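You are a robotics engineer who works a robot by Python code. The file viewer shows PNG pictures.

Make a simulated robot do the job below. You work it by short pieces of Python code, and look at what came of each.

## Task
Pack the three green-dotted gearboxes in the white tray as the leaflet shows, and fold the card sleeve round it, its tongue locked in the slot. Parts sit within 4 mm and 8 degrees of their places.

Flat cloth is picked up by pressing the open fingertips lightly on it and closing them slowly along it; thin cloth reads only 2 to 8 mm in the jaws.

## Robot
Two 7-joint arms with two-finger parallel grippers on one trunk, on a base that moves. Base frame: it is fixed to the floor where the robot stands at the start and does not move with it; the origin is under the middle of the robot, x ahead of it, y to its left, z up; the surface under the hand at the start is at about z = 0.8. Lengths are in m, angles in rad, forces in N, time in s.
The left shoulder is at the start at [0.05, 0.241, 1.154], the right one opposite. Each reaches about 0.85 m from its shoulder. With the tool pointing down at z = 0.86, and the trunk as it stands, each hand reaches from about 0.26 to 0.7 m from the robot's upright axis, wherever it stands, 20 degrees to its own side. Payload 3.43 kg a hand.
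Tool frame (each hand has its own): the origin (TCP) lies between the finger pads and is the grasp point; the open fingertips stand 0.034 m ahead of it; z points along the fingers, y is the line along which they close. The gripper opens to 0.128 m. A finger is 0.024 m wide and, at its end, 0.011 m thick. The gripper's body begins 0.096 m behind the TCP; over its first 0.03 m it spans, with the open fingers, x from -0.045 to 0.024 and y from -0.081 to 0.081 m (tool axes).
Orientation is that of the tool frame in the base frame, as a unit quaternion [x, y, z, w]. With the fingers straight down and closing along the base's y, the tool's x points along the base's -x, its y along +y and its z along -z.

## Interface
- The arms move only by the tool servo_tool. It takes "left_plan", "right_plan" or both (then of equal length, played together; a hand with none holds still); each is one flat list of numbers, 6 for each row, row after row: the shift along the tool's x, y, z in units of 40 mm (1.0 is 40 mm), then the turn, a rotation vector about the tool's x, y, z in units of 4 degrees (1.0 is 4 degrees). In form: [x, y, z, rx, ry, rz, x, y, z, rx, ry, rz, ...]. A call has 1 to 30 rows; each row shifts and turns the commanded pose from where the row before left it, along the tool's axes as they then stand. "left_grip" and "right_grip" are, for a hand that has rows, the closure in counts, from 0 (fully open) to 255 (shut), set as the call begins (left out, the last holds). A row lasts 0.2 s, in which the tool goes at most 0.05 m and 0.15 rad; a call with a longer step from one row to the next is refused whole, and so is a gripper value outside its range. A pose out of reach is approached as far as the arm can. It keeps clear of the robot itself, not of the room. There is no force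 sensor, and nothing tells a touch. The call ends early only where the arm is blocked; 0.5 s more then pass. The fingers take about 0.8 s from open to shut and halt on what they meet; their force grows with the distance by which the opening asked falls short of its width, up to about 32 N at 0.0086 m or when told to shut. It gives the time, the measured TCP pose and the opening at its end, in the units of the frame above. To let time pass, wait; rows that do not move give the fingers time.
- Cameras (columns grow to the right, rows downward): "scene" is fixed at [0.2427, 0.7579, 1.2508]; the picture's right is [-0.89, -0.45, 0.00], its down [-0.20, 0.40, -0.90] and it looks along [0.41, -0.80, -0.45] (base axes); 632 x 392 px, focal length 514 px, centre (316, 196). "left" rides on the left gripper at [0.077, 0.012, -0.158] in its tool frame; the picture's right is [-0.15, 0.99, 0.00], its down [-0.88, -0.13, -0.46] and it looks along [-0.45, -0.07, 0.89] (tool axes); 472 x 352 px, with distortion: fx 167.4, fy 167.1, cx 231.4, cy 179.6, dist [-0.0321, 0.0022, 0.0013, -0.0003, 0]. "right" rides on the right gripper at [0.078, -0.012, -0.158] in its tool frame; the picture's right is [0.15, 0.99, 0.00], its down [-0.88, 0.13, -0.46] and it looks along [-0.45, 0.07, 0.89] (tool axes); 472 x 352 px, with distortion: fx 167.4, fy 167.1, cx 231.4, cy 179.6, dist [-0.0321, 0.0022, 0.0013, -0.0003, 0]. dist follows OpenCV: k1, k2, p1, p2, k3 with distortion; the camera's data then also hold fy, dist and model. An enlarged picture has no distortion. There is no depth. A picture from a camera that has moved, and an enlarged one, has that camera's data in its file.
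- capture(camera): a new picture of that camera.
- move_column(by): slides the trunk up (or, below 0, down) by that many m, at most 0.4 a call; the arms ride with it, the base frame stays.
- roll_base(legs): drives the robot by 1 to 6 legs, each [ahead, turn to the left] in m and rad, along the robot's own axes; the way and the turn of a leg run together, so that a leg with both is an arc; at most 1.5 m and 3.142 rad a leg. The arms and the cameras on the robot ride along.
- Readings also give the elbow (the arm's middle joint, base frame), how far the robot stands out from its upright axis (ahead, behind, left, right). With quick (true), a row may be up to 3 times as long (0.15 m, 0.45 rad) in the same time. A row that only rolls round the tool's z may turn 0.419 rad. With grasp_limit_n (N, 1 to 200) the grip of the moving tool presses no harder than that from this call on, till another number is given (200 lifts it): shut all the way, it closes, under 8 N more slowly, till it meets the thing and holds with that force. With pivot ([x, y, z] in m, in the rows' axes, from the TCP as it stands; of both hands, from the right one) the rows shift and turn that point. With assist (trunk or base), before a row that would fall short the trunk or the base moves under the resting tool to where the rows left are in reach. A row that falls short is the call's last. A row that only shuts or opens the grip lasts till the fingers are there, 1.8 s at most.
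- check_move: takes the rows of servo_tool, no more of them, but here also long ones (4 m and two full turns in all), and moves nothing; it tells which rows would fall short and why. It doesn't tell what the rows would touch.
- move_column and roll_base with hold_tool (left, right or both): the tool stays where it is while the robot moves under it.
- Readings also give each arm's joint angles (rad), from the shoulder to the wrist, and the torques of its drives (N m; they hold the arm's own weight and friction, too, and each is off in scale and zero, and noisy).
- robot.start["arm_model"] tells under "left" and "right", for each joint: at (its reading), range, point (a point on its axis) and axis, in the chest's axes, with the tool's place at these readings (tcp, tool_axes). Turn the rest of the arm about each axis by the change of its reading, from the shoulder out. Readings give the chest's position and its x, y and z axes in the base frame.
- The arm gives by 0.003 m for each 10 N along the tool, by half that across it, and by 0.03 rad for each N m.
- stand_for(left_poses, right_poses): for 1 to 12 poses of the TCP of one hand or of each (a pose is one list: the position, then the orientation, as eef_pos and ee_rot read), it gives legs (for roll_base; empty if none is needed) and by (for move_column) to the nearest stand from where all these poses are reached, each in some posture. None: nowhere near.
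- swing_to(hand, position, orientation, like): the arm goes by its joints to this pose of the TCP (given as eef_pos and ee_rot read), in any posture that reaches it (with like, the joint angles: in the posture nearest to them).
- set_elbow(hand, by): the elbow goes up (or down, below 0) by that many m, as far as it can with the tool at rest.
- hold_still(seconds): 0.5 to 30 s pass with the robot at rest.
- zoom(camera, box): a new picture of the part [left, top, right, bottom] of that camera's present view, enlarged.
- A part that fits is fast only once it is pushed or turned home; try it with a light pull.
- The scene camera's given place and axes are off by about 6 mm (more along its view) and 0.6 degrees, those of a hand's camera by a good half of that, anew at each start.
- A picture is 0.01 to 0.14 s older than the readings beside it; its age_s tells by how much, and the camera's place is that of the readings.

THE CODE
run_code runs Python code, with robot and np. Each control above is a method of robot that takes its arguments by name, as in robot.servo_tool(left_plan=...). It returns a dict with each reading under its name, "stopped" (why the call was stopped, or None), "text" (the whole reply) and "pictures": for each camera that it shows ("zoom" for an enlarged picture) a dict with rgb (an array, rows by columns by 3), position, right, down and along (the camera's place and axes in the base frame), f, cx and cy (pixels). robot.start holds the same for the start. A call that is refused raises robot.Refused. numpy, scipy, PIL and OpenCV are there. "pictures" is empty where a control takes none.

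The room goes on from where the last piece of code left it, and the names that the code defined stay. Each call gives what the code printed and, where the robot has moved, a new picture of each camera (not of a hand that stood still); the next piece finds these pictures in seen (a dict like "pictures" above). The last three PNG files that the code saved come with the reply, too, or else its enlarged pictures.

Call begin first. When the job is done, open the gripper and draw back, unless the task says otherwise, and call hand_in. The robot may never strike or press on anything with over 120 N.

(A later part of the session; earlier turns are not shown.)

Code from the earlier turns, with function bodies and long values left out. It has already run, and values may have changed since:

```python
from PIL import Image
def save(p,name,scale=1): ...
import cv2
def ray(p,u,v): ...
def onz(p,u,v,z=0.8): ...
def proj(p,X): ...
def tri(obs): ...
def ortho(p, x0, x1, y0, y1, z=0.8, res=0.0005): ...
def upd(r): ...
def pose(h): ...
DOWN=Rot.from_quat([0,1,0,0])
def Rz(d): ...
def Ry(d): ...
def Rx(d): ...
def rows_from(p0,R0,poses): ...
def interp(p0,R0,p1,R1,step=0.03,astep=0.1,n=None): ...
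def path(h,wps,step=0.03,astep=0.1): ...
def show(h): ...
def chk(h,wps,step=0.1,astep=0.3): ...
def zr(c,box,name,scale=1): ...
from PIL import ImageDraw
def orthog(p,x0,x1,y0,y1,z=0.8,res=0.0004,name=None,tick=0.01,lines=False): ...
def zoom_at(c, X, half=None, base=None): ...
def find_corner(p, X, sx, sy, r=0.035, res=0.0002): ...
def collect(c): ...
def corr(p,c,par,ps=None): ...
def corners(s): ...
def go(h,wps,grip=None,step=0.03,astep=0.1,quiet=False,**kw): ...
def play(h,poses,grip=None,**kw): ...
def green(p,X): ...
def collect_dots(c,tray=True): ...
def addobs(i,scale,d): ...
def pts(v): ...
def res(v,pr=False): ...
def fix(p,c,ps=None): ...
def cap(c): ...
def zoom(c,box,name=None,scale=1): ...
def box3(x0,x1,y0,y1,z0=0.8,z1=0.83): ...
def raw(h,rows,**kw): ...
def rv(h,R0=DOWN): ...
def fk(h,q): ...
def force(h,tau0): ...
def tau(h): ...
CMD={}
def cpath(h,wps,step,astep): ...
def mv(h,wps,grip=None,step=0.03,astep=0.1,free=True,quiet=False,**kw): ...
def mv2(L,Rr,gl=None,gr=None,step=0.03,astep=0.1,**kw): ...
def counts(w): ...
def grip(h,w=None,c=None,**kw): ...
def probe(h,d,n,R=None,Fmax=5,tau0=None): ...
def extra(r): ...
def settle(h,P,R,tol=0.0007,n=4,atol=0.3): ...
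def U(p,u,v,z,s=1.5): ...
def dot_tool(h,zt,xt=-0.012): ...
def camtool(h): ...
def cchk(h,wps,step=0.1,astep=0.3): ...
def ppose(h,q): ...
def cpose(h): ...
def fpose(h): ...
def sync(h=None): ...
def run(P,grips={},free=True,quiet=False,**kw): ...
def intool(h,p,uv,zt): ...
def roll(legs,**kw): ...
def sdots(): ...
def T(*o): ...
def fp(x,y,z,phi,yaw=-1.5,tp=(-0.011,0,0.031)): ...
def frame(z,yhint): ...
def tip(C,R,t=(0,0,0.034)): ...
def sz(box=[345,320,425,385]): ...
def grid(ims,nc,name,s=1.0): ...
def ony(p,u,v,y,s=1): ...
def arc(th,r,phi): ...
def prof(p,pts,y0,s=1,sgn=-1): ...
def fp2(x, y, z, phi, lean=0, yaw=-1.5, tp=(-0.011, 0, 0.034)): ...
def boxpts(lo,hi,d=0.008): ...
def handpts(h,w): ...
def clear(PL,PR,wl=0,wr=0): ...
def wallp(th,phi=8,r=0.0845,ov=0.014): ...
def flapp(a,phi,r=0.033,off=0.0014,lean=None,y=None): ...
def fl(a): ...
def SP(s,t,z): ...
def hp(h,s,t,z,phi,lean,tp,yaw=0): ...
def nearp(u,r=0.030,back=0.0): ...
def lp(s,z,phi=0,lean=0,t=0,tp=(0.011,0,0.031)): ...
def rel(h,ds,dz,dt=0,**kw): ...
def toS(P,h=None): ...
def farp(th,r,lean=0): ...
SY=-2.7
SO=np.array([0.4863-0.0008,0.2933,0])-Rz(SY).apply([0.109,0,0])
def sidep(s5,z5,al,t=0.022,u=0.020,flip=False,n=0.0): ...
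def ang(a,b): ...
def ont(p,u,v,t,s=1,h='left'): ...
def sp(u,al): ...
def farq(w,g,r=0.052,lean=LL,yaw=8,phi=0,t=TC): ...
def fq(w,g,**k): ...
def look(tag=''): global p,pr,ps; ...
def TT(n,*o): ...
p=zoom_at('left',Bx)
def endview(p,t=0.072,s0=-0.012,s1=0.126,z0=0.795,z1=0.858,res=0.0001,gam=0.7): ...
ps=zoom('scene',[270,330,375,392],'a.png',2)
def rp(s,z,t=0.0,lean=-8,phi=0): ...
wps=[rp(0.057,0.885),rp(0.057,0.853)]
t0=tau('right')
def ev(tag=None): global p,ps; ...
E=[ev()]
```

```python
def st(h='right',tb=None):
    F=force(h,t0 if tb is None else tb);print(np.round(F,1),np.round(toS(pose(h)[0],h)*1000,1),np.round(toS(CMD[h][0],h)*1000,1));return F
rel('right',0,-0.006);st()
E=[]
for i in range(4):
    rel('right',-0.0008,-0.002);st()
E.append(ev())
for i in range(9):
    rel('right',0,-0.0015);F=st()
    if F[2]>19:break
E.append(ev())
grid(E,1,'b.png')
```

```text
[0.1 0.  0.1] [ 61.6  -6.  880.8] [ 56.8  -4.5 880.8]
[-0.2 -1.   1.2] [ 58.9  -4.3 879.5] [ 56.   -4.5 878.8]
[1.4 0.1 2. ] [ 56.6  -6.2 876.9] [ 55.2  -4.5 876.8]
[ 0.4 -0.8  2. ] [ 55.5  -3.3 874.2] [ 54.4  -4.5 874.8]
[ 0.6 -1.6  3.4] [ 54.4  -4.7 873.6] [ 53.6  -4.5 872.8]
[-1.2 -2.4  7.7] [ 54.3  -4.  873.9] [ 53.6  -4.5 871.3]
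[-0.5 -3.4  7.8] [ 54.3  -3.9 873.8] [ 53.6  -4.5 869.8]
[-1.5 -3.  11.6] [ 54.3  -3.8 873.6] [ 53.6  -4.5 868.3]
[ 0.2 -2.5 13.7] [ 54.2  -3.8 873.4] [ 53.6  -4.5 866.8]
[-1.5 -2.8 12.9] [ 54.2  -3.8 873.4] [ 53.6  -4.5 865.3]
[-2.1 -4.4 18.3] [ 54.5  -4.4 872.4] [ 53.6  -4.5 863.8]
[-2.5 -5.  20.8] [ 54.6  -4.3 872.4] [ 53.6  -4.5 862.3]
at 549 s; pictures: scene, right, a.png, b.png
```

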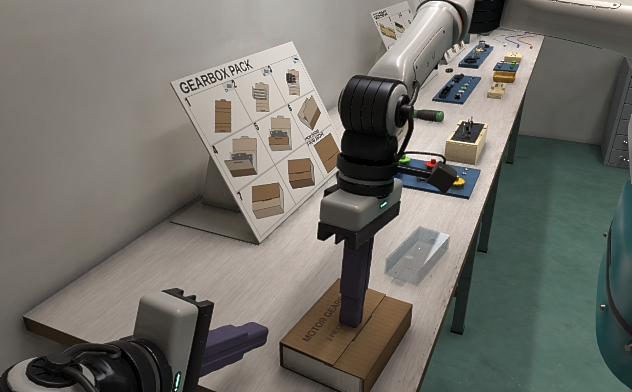

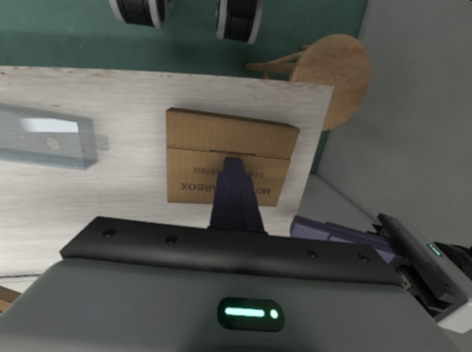

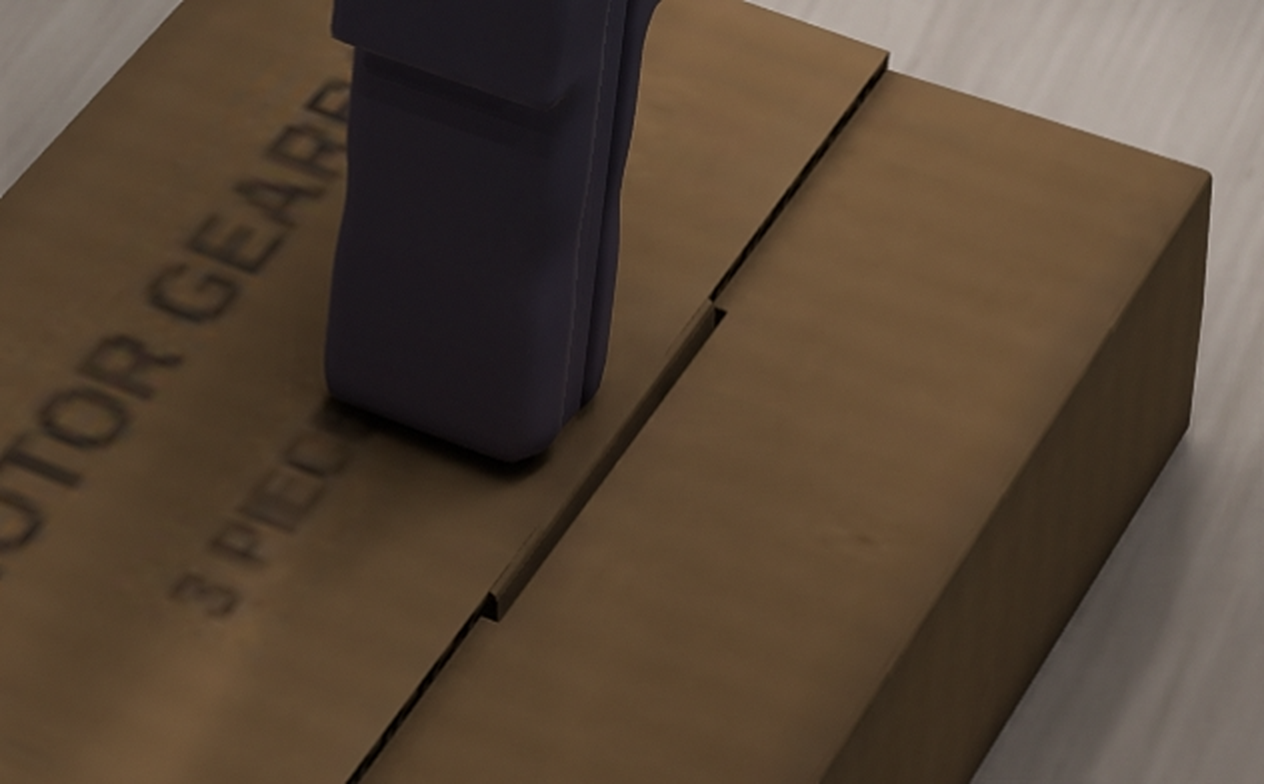

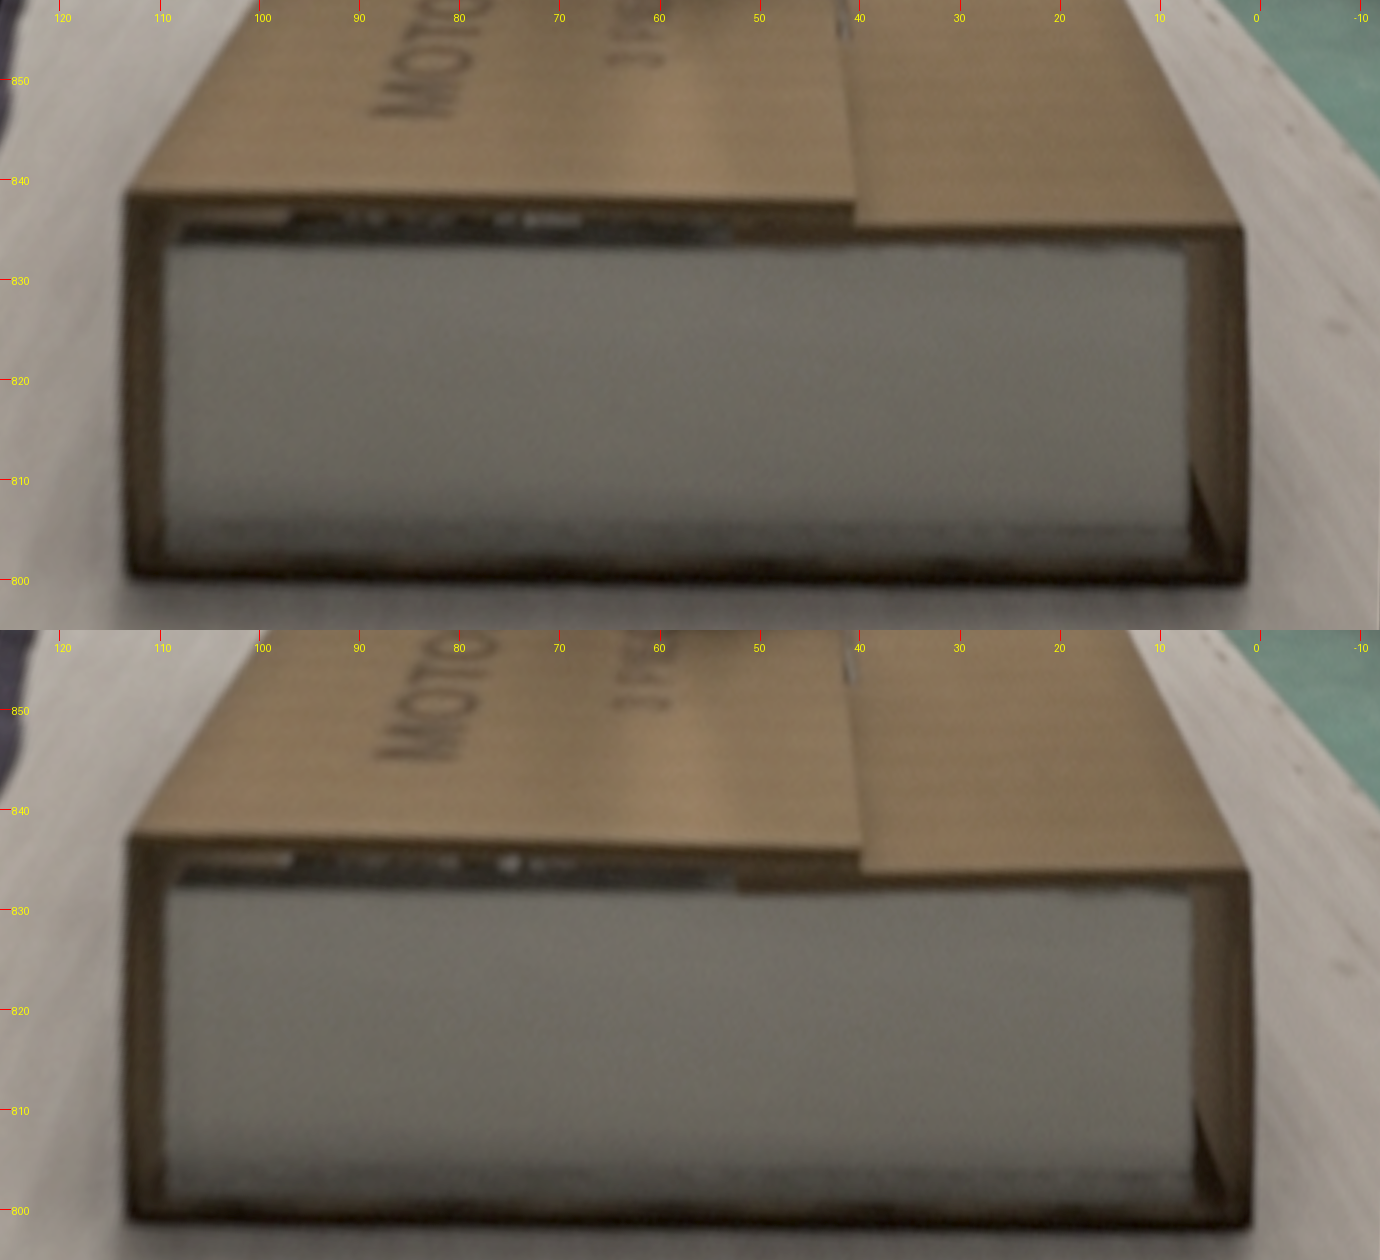

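```python
robot.hold_still(seconds=8)
E=[]
for i in range(5):
    rel('right',0,0.002);st()
E.append(ev())
for i in range(3):
    rel('right',0,0.0015);st()
E.append(ev())
for i in range(3):
    rel('right',0,0.0015);st()
E.append(ev())
rel('right',0,0.004);st()
E.append(ev())
grid(E,2,'b.png',0.65)
```

```text
[-0.6 -0.1 14.8] [ 56.2  -3.4 873.6] [ 53.6  -4.5 864.3]
[ 0.1  0.8 10.5] [ 56.3  -3.3 873.8] [ 53.6  -4.5 866.3]
[0.3 1.4 6.8] [ 56.3  -3.3 874. ] [ 53.6  -4.5 868.3]
[0.7 1.9 4.5] [ 55.7  -3.1 872.1] [ 53.6  -4.5 870.3]
[1.1 2.8 0.5] [ 55.7  -3.2 872.6] [ 53.6  -4.5 872.3]
[ 1.1  1.6 -0.8] [ 56.1  -4.1 875.3] [ 53.6  -4.5 873.8]
[-0.2 -0.1  0.1] [ 57.3  -3.3 875.3] [ 53.6  -4.5 875.3]
[ 0.  -1.   0.7] [ 56.3  -3.4 879. ] [ 53.6  -4.5 876.8]
[ 0.5  0.3 -1. ] [ 57.4  -5.1 879.2] [ 53.6  -4.5 878.3]
[ 0.4  0.6 -1.2] [ 55.5  -3.5 881.5] [ 53.6  -4.5 879.8]
[ 0.5  0.8 -1.3] [ 56.   -5.6 882.1] [ 53.6  -4.5 881.3]
[ 0.6  0.7 -1.5] [ 53.3  -4.3 885. ] [ 53.6  -4.5 885.3]
at 564 s; pictures: scene, right, a.png, b.png
```

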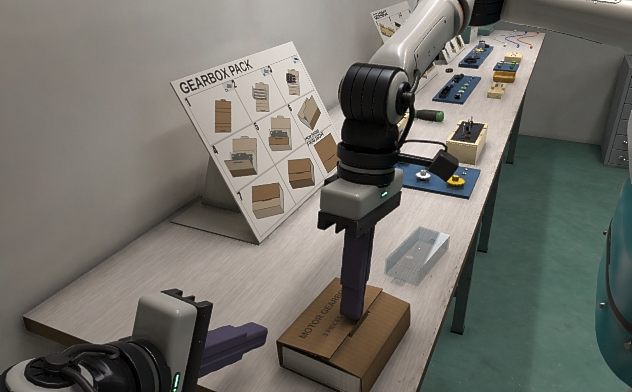

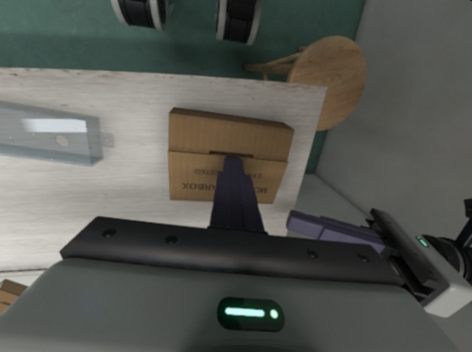

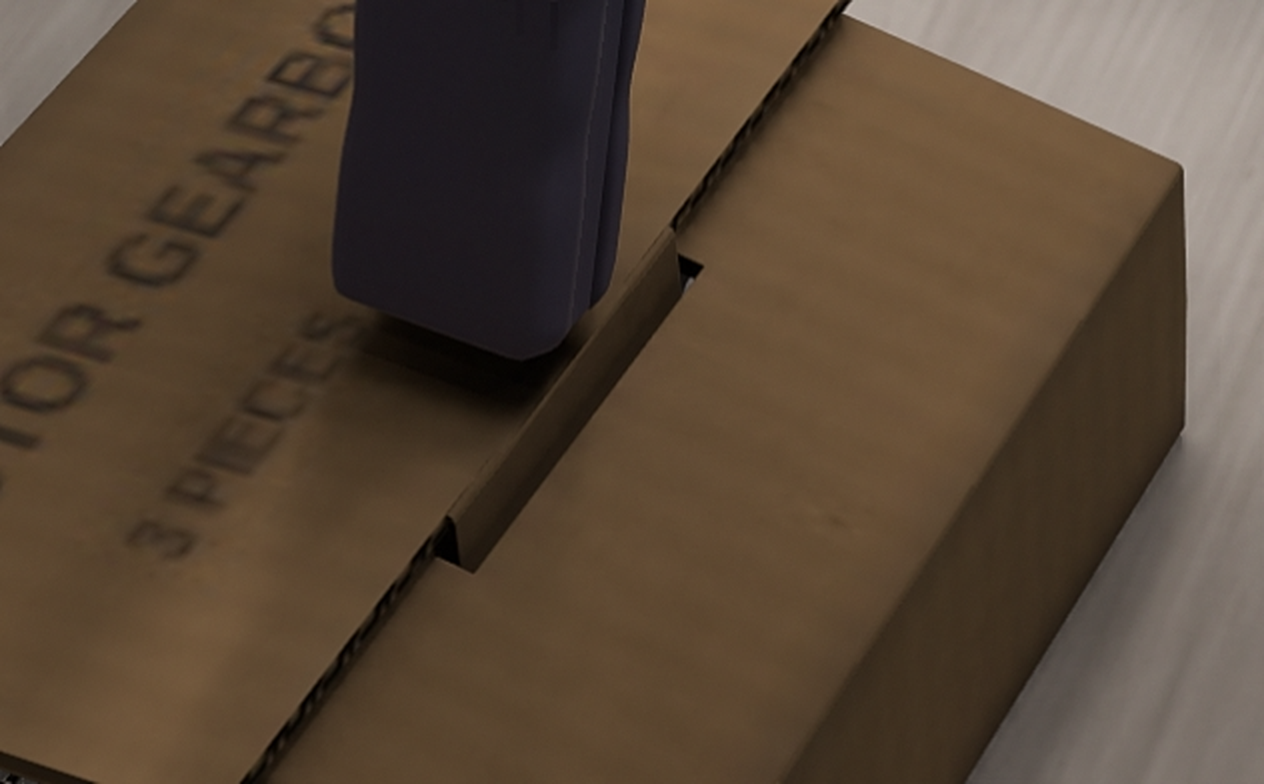

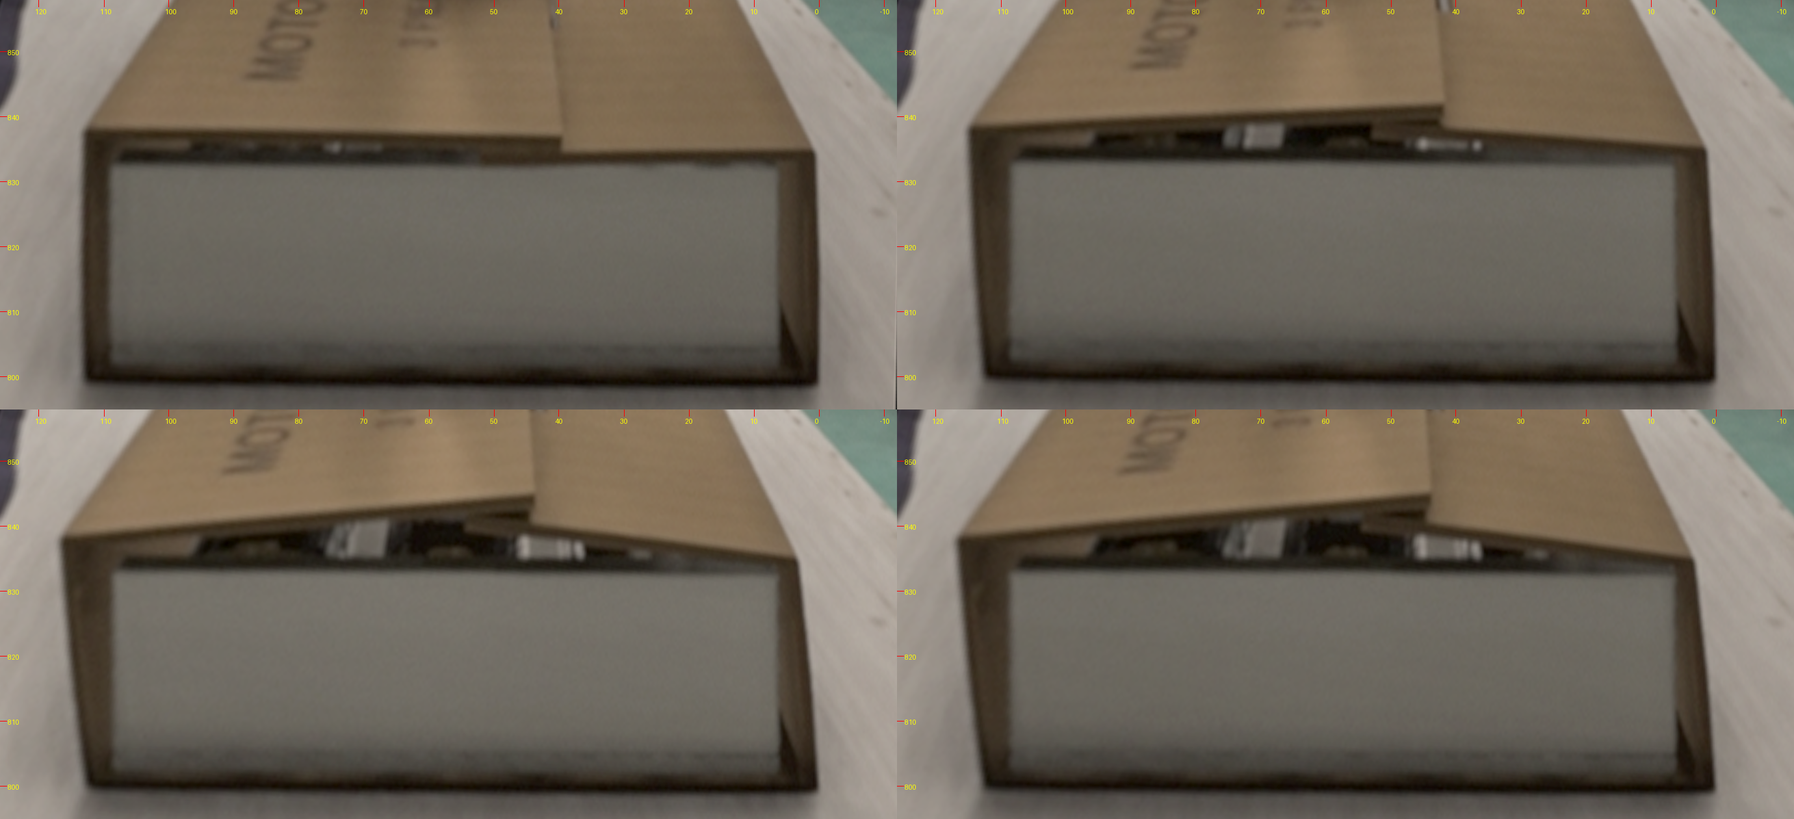

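```python
mv('right',[(CMD['right'][0]+[0,0,0.03],None)],quiet=True)
# camera close above the slot: tilt hand so fingers point away from robot
cands=[]
for phi in (35,45,55):
    R=Rz(SY)*Rx(8)*Ry(-phi)*DOWN
    cam=SP(0.02,0.0,0.96)
    P=cam-R.apply([0.078,-0.012,-0.158])
    pts=P+R.apply(handpts('right',0))
    print(phi,np.round(P,3),np.round(R.apply([0,0,1]),2),round(pts[:,2].min(),3),np.round(R.apply([-0.45,0.07,0.89]),2))
```

```text
35 [0.552 0.314 0.878] [ 0.58  0.09 -0.81] 0.842 [ 0.88  0.09 -0.46]
45 [0.564 0.309 0.906] [ 0.71  0.06 -0.7 ] 0.872 [ 0.95  0.07 -0.3 ]
55 [0.571 0.305 0.935] [ 0.82  0.04 -0.57] 0.905 [ 0.99  0.04 -0.13]
at 564 s; pictures: scene, right
```

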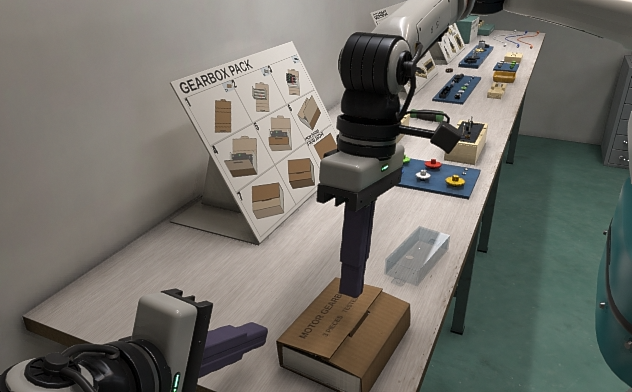

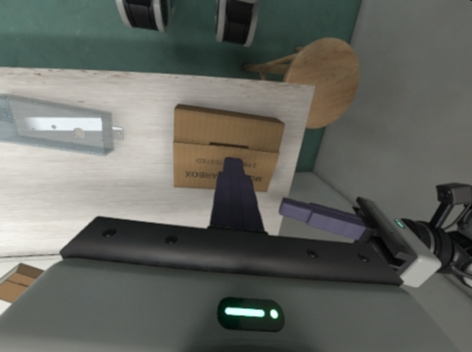

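```python
w=rp(0.155,0.875,t=-0.02,lean=-8,phi=12)
w2=rp(0.160,0.82,t=-0.02,lean=-8,phi=12)
print(clear(CMD['left'],w2), w2[0]+w2[1].apply([0.078,-0.012,-0.158]))
r=cchk('right',[w,w2])
mv('right',[w,w2],quiet=True)
Bx=[SP(s,t,0.842) for s in(0.025,0.06) for t in(-0.04,0.035)]
pr=zoom_at('right',Bx);save(pr,'c.png',2)
print(toS(pr['position']),pr['f'])
```

```text
0.092 [0.4169 0.2407 0.9882]
every row is in reach
[ 0.0426 -0.0566  0.9837] 627.3
at 566 s; pictures: scene, right, c.png
```

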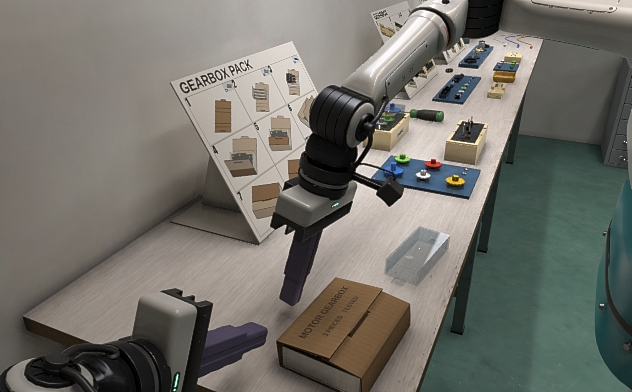

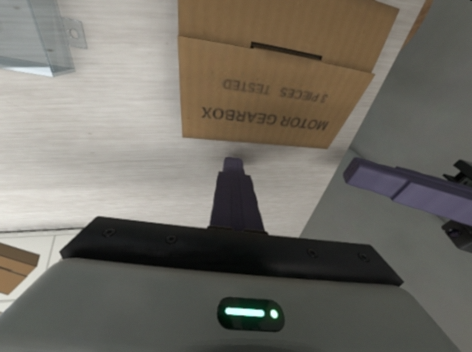

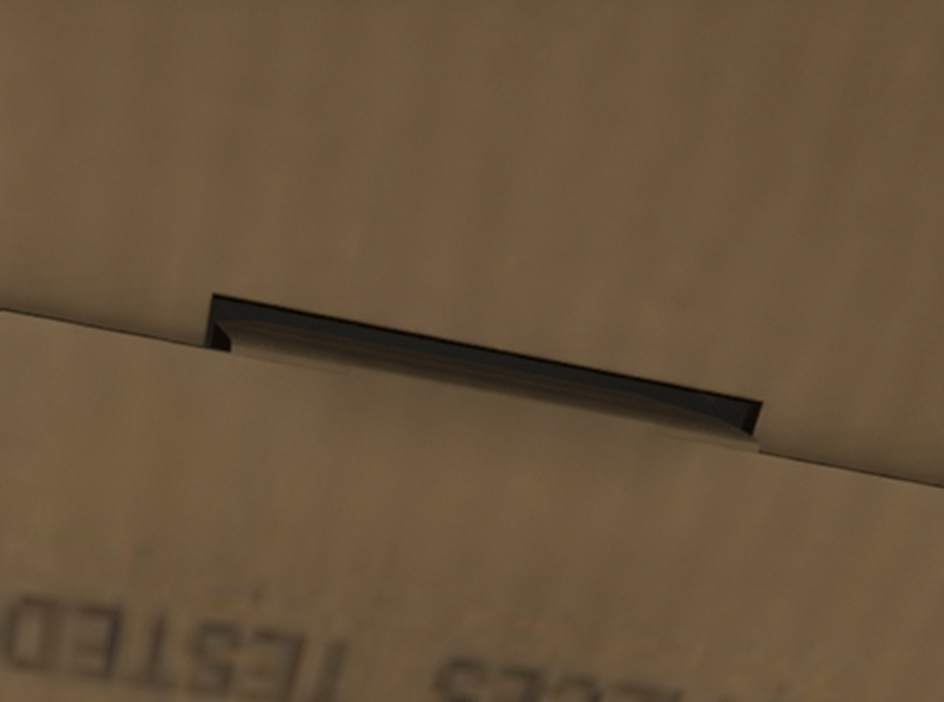

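```python
ims=[]
for tt in (-0.024,0.024):
    Bx=[SP(s,tt+d,0.842) for s in(0.032,0.052) for d in(-0.016,0.016)]
    q=zoom_at('right',Bx)
    im=q['rgb'].astype(float)/255
    ims.append((255*np.clip(im*1.8,0,1)**0.7).astype(np.uint8))
grid(ims,2,'c.png',2)
```

```text
at 566 s; pictures: c.png
```

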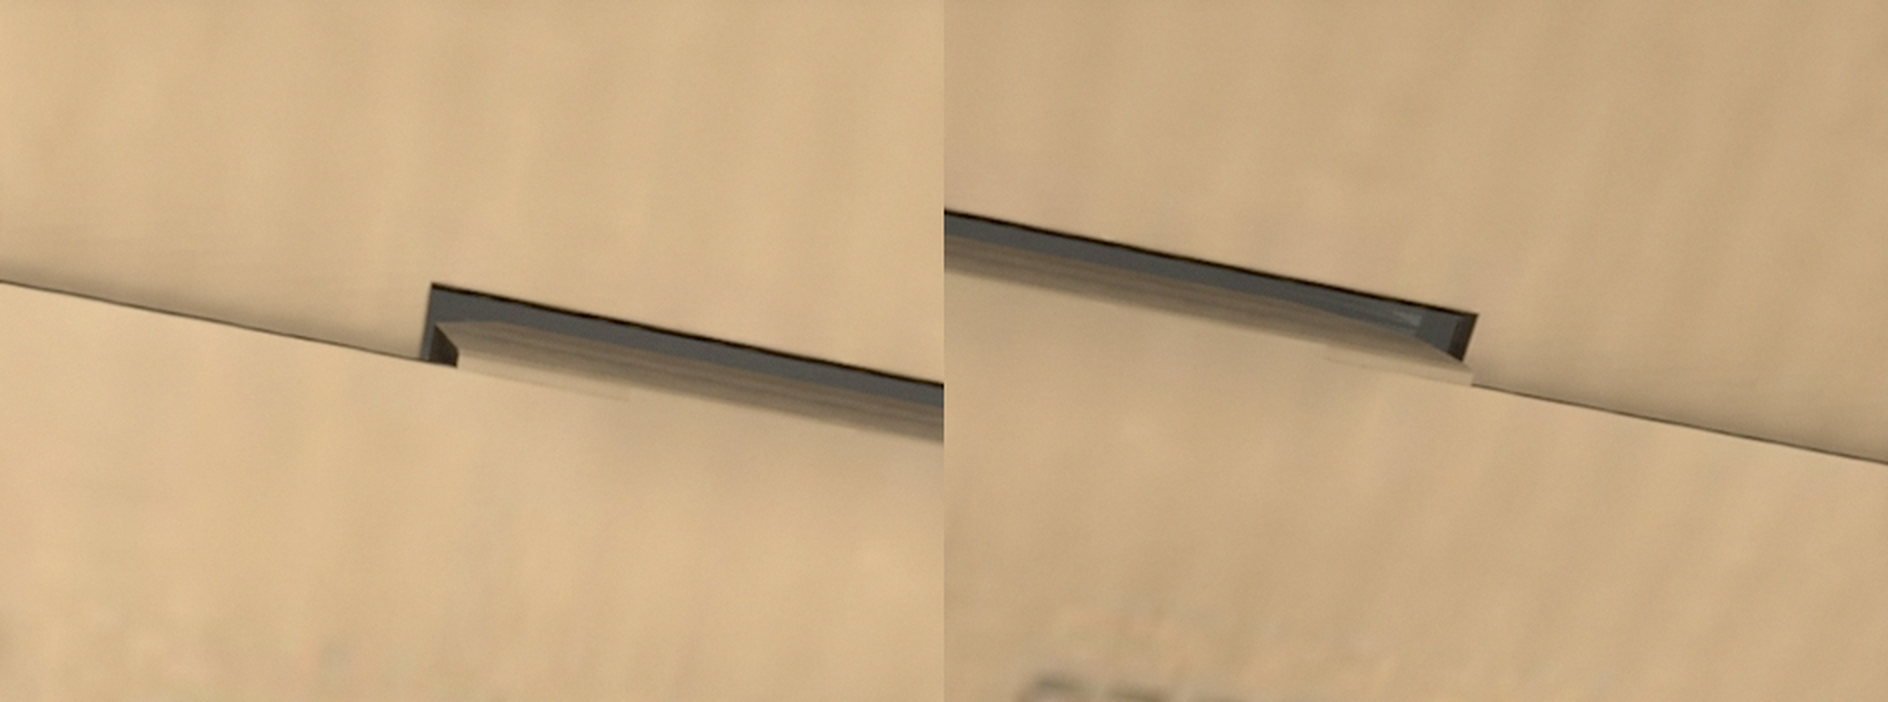

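```python
mv('right',[rp(0.155,0.885,t=-0.02,phi=12),rp(0.021,0.885),rp(0.021,0.852)],quiet=True)
mv('right',[rp(0.021,0.843)],quiet=True,step=0.005)
t0=tau('right')
E=[ev()];S=[ps['rgb']]
for i in range(3):
    rel('right',0,-0.0015);st()
    E.append(ev());S.append(ps['rgb'])
grid(E,2,'b.png',0.65);grid(S,2,'a.png',1.3)
```

```text
[-0.1 -0.1 -0.1] [ 20.2  -6.2 875.4] [ 20.7  -5.1 875.2]
[ 0.2 -0.5  1.8] [ 21.4  -5.7 873.9] [ 20.7  -5.1 873.7]
[ 0.2 -0.3  1.8] [ 20.9  -6.9 873.4] [ 20.7  -5.1 872.2]
at 570 s; pictures: scene, right, b.png, a.png
```

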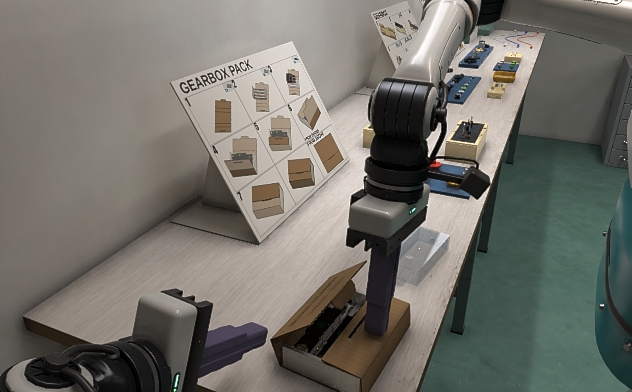

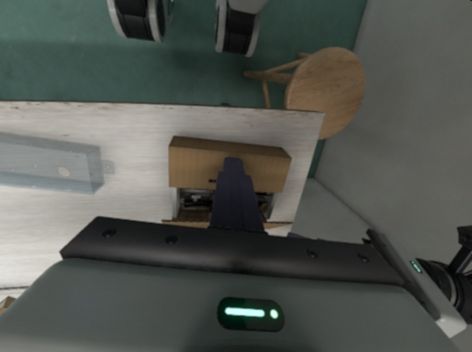

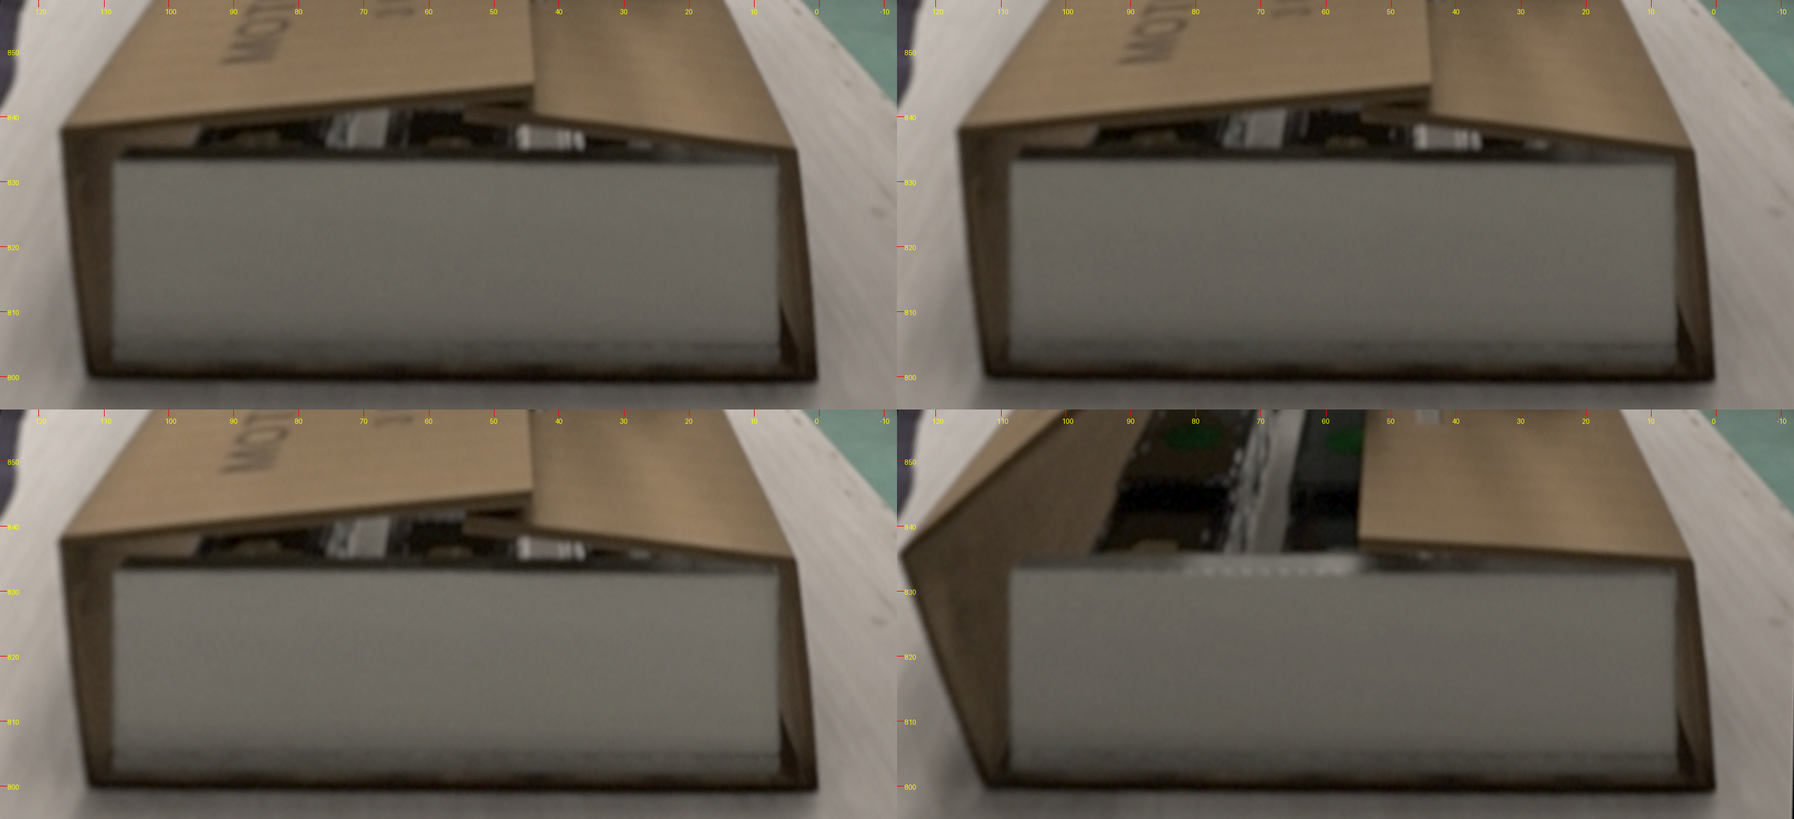

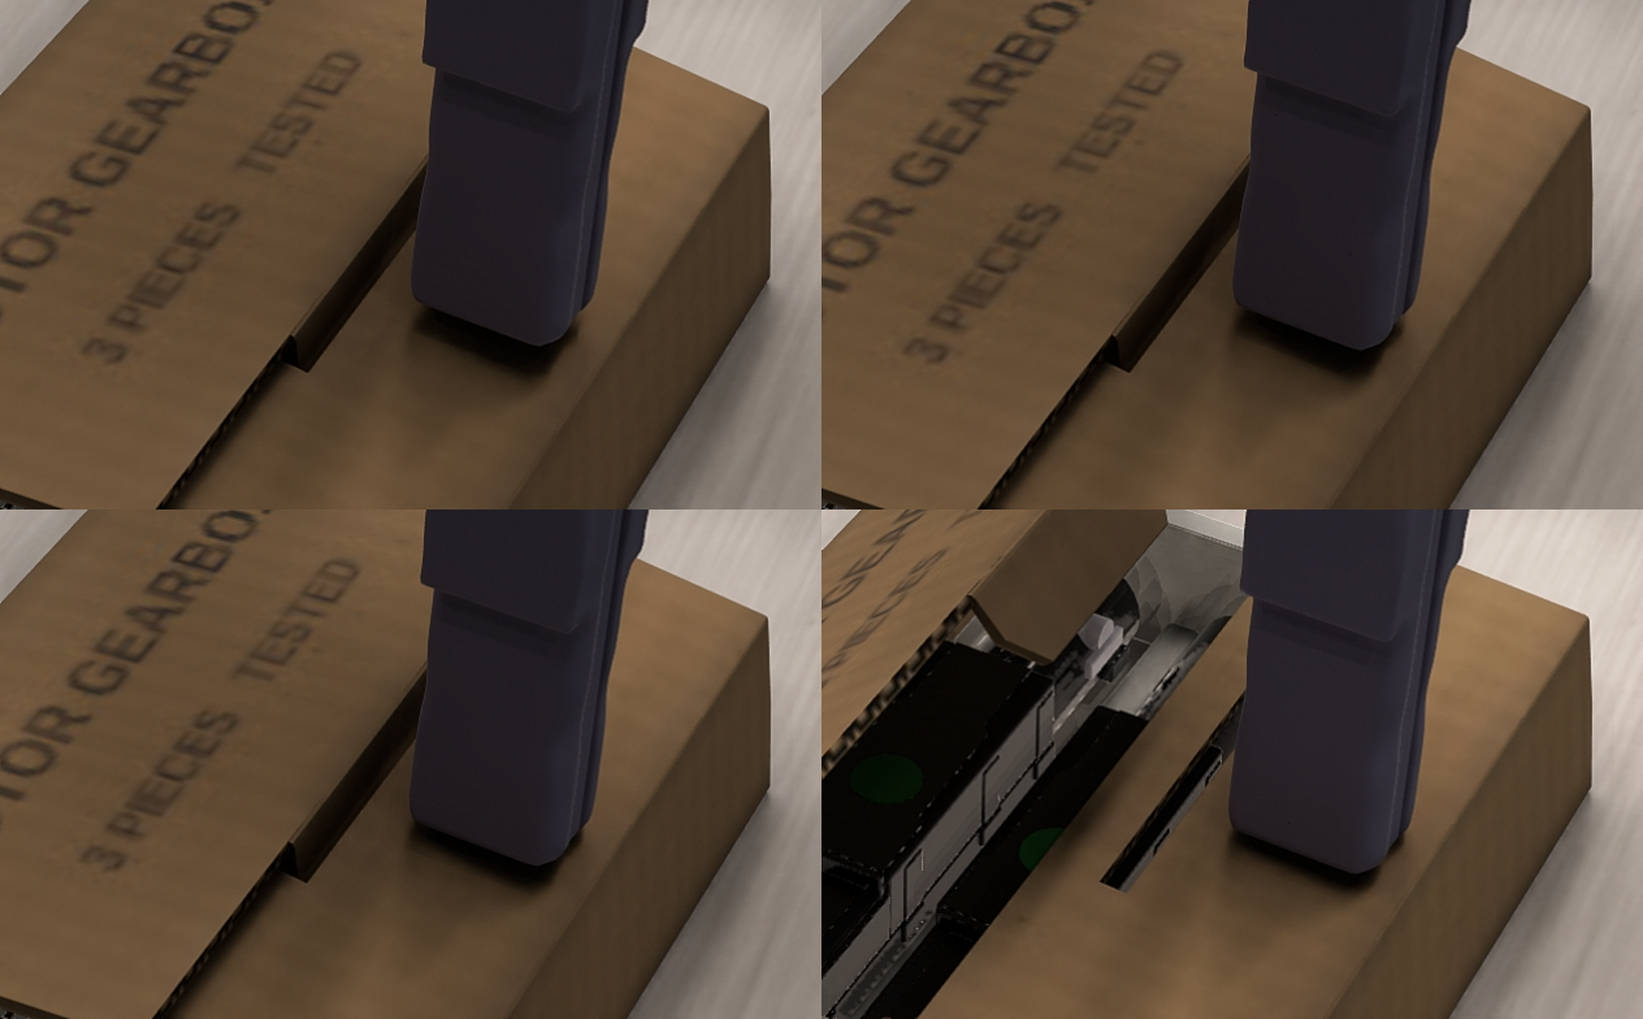

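```python
def ev2(t=0.072,z1=0.895,res=0.00014,**k):
    global p
    Bx=[SP(s,0.073,z) for s in(-0.02,0.135) for z in(0.795,z1)]
    p=zoom_at('left',Bx)
    return endview(p,t=t,s0=-0.022,s1=0.136,z1=z1,res=res,**k)
e1=ev2()
for i in range(4): rel('right',-0.002,0.005,step=0.003)
rel('right',-0.015,0.02,step=0.005)
e2=ev2()
grid([e1,e2],1,'b.png',0.9)
ps=zoom('scene',[290,250,420,380],'a.png',2)
```

```text
at 575 s; pictures: scene, right, b.png, a.png
```

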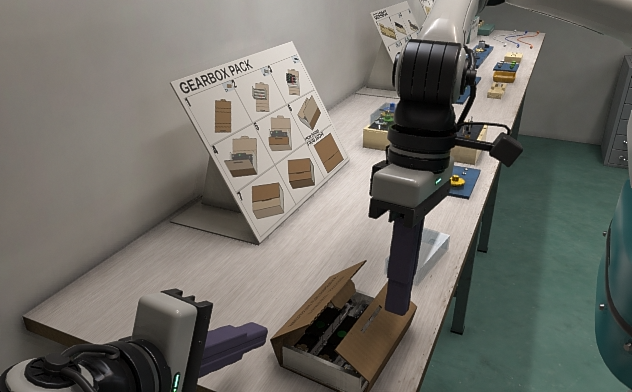

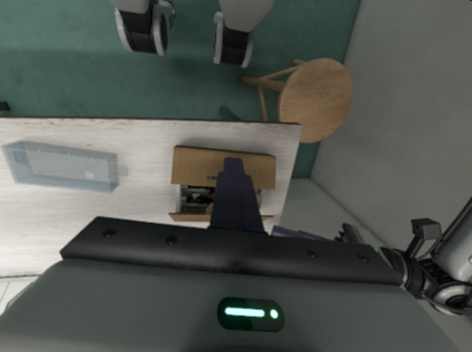

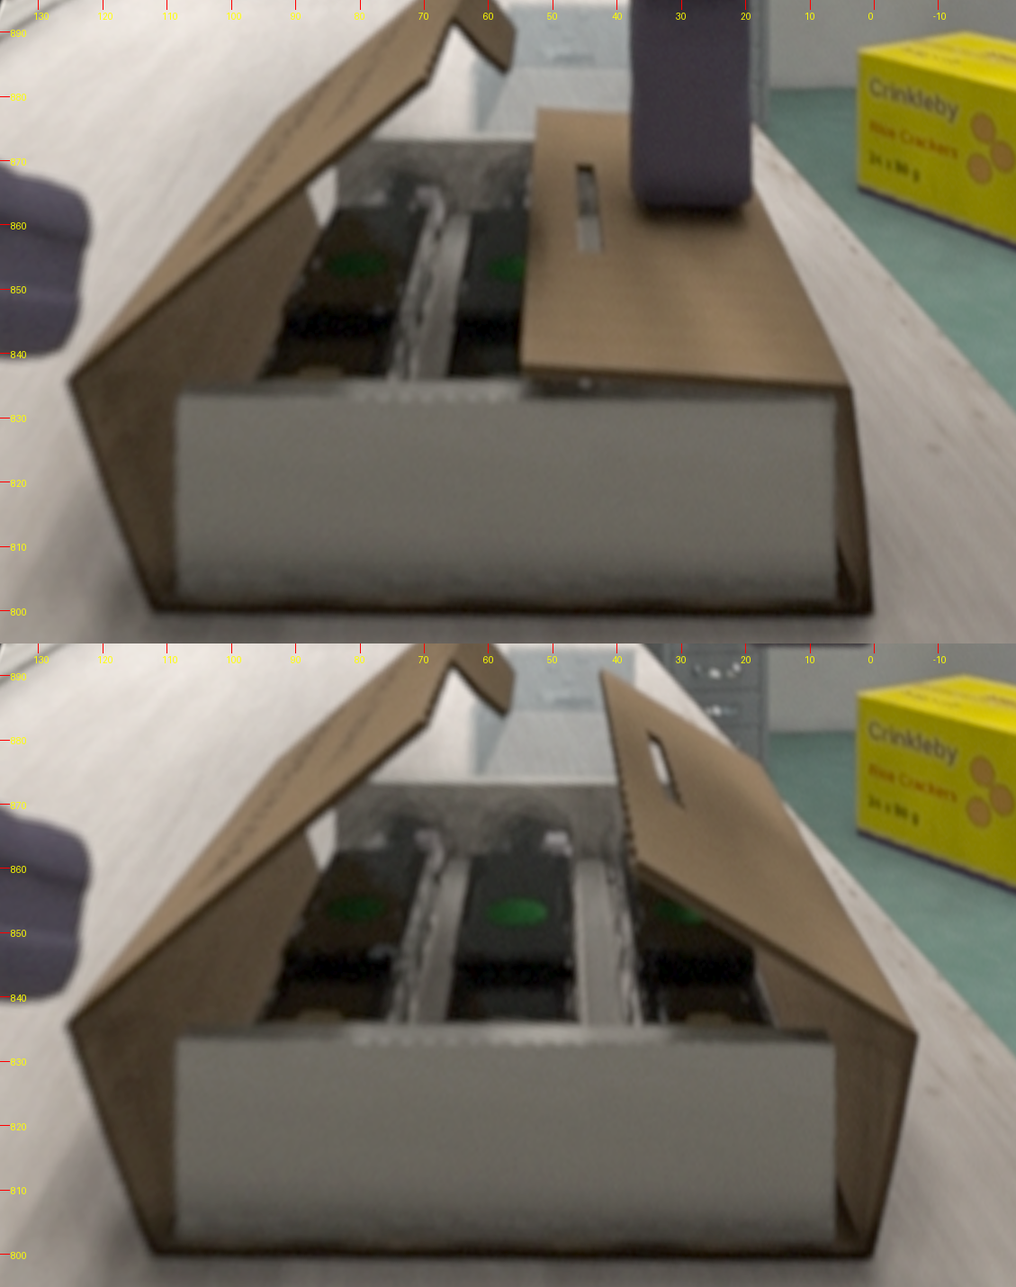

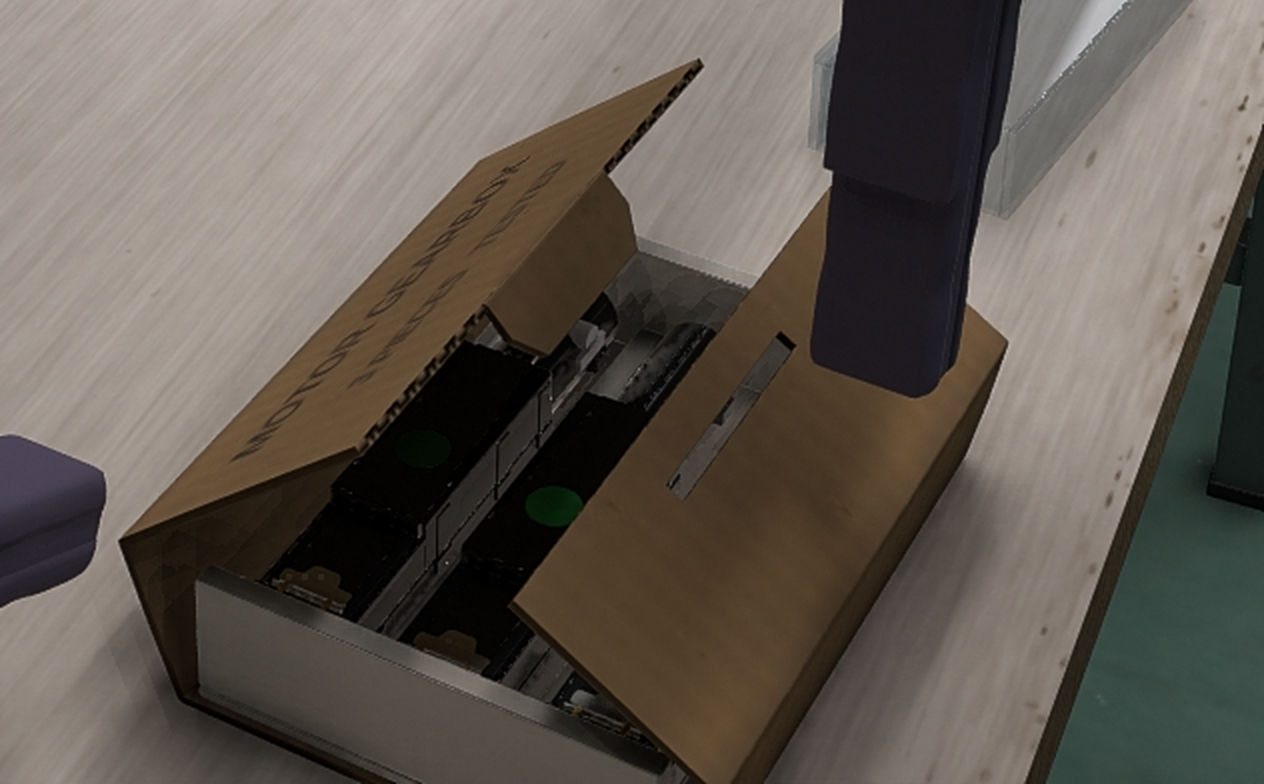

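```python
def nq(w,th,r=0.013,t=0.0):
    al=np.radians(180-w-th);w=np.radians(w)
    C2=np.array([0.0016,0.80135])+0.0333*np.array([-np.cos(w),np.sin(w)])
    Q=C2+r*np.array([np.cos(al),np.sin(al)])+0.0043*np.array([-np.sin(al),np.cos(al)])
    return rp(Q[0]-0.009+0.0008,Q[1]-0.0022,t)
for a in[(78.5,70),(76,80),(72,92),(62,108),(50,115),(46,117)]: print(a,np.round(toS(nq(*a)[0],'right')*1000,1))
P0=nq(78.5,70)
mv('right',[(P0[0]+[-0.002,0,0.02],P0[1])],quiet=True)
mv('right',[(P0[0]+[-0.001,0,0.002],P0[1])],quiet=True,step=0.006)
t0=tau('right')
def ev3(s0=-0.04,s1=0.145,z1=0.875,res=0.0002):
    global p
    Bx=[SP(s,0.073,z) for s in(s0,s1) for z in(0.795,z1)]
    p=zoom_at('left',Bx)
    return endview(p,s0=s0,s1=s1,z1=z1,res=res)
E=[ev3()]
for a in[(76,80),(72,92),(67,100)]:
    mv('right',[nq(*a)],free=False,quiet=True,step=0.002);st();E.append(ev3())
grid(E,2,'b.png',1)
```

```text
(78.5, 70) [ -4.4  -4.7 875.9]
(76, 80) [ -4.5  -4.7 874.3]
(72, 92) [ -5.6  -4.7 872.2]
(62, 108) [-10.2  -4.7 868.7]
(50, 115) [-16.6  -4.7 865.8]
(46, 117) [-18.6  -4.7 864.7]
[-0.1 -0.2  2.4] [ -3.9  -5.2 877.1] [ -4.5  -4.7 874.3]
[ 0.6 -1.3  3.3] [ -4.   -5.1 875.3] [ -5.6  -4.7 872.2]
[ 1.2 -0.1  4.6] [ -7.3  -5.4 872.8] [ -7.9  -4.7 870.6]
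at 579 s; pictures: scene, right, b.png
```

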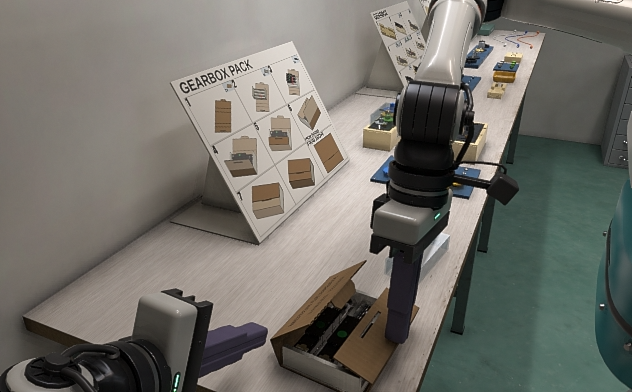

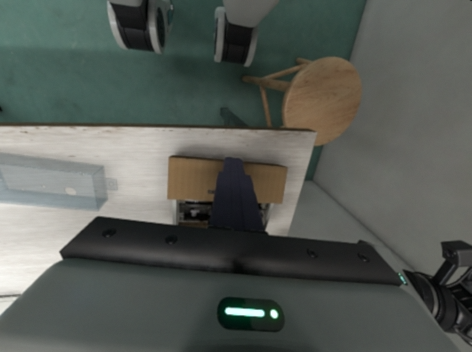

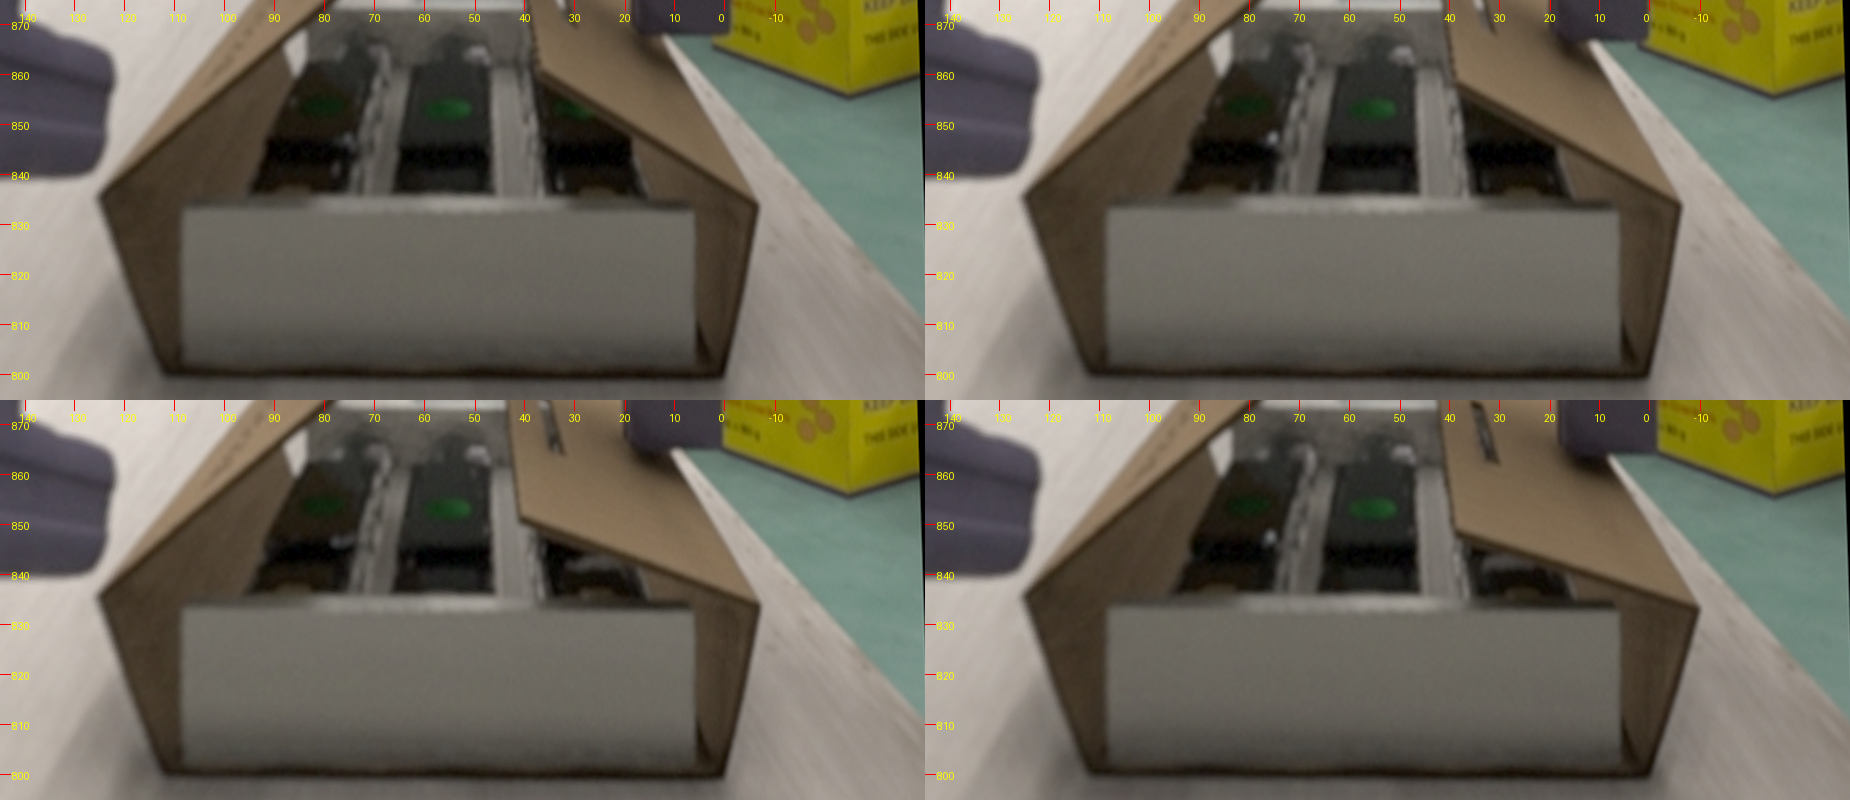

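```python
E=[]
for a,dz in[((62,108),-0.0005),((56,112),-0.001),((50,115),-0.0015),((46,117),-0.002)]:
    P=nq(*a);mv('right',[(P[0]+[0,0,dz],P[1])],free=False,quiet=True,step=0.002);F=st();E.append(ev3())
    if F[2]>11:break
grid(E,2,'b.png',1)
```

```text
[ 1.2 -0.5  6.1] [ -9.5  -6.3 871.9] [-10.2  -4.7 868.2]
[ 1.  -0.6  5.8] [-13.3  -5.8 870. ] [-13.4  -4.7 866.3]
[ 0.9 -1.   7.1] [-13.2  -4.8 868. ] [-16.6  -4.7 864.3]
[ 0.6 -0.9  7.4] [-16.6  -6.2 867.4] [-18.6  -4.7 862.7]
at 582 s; pictures: scene, right, b.png
```

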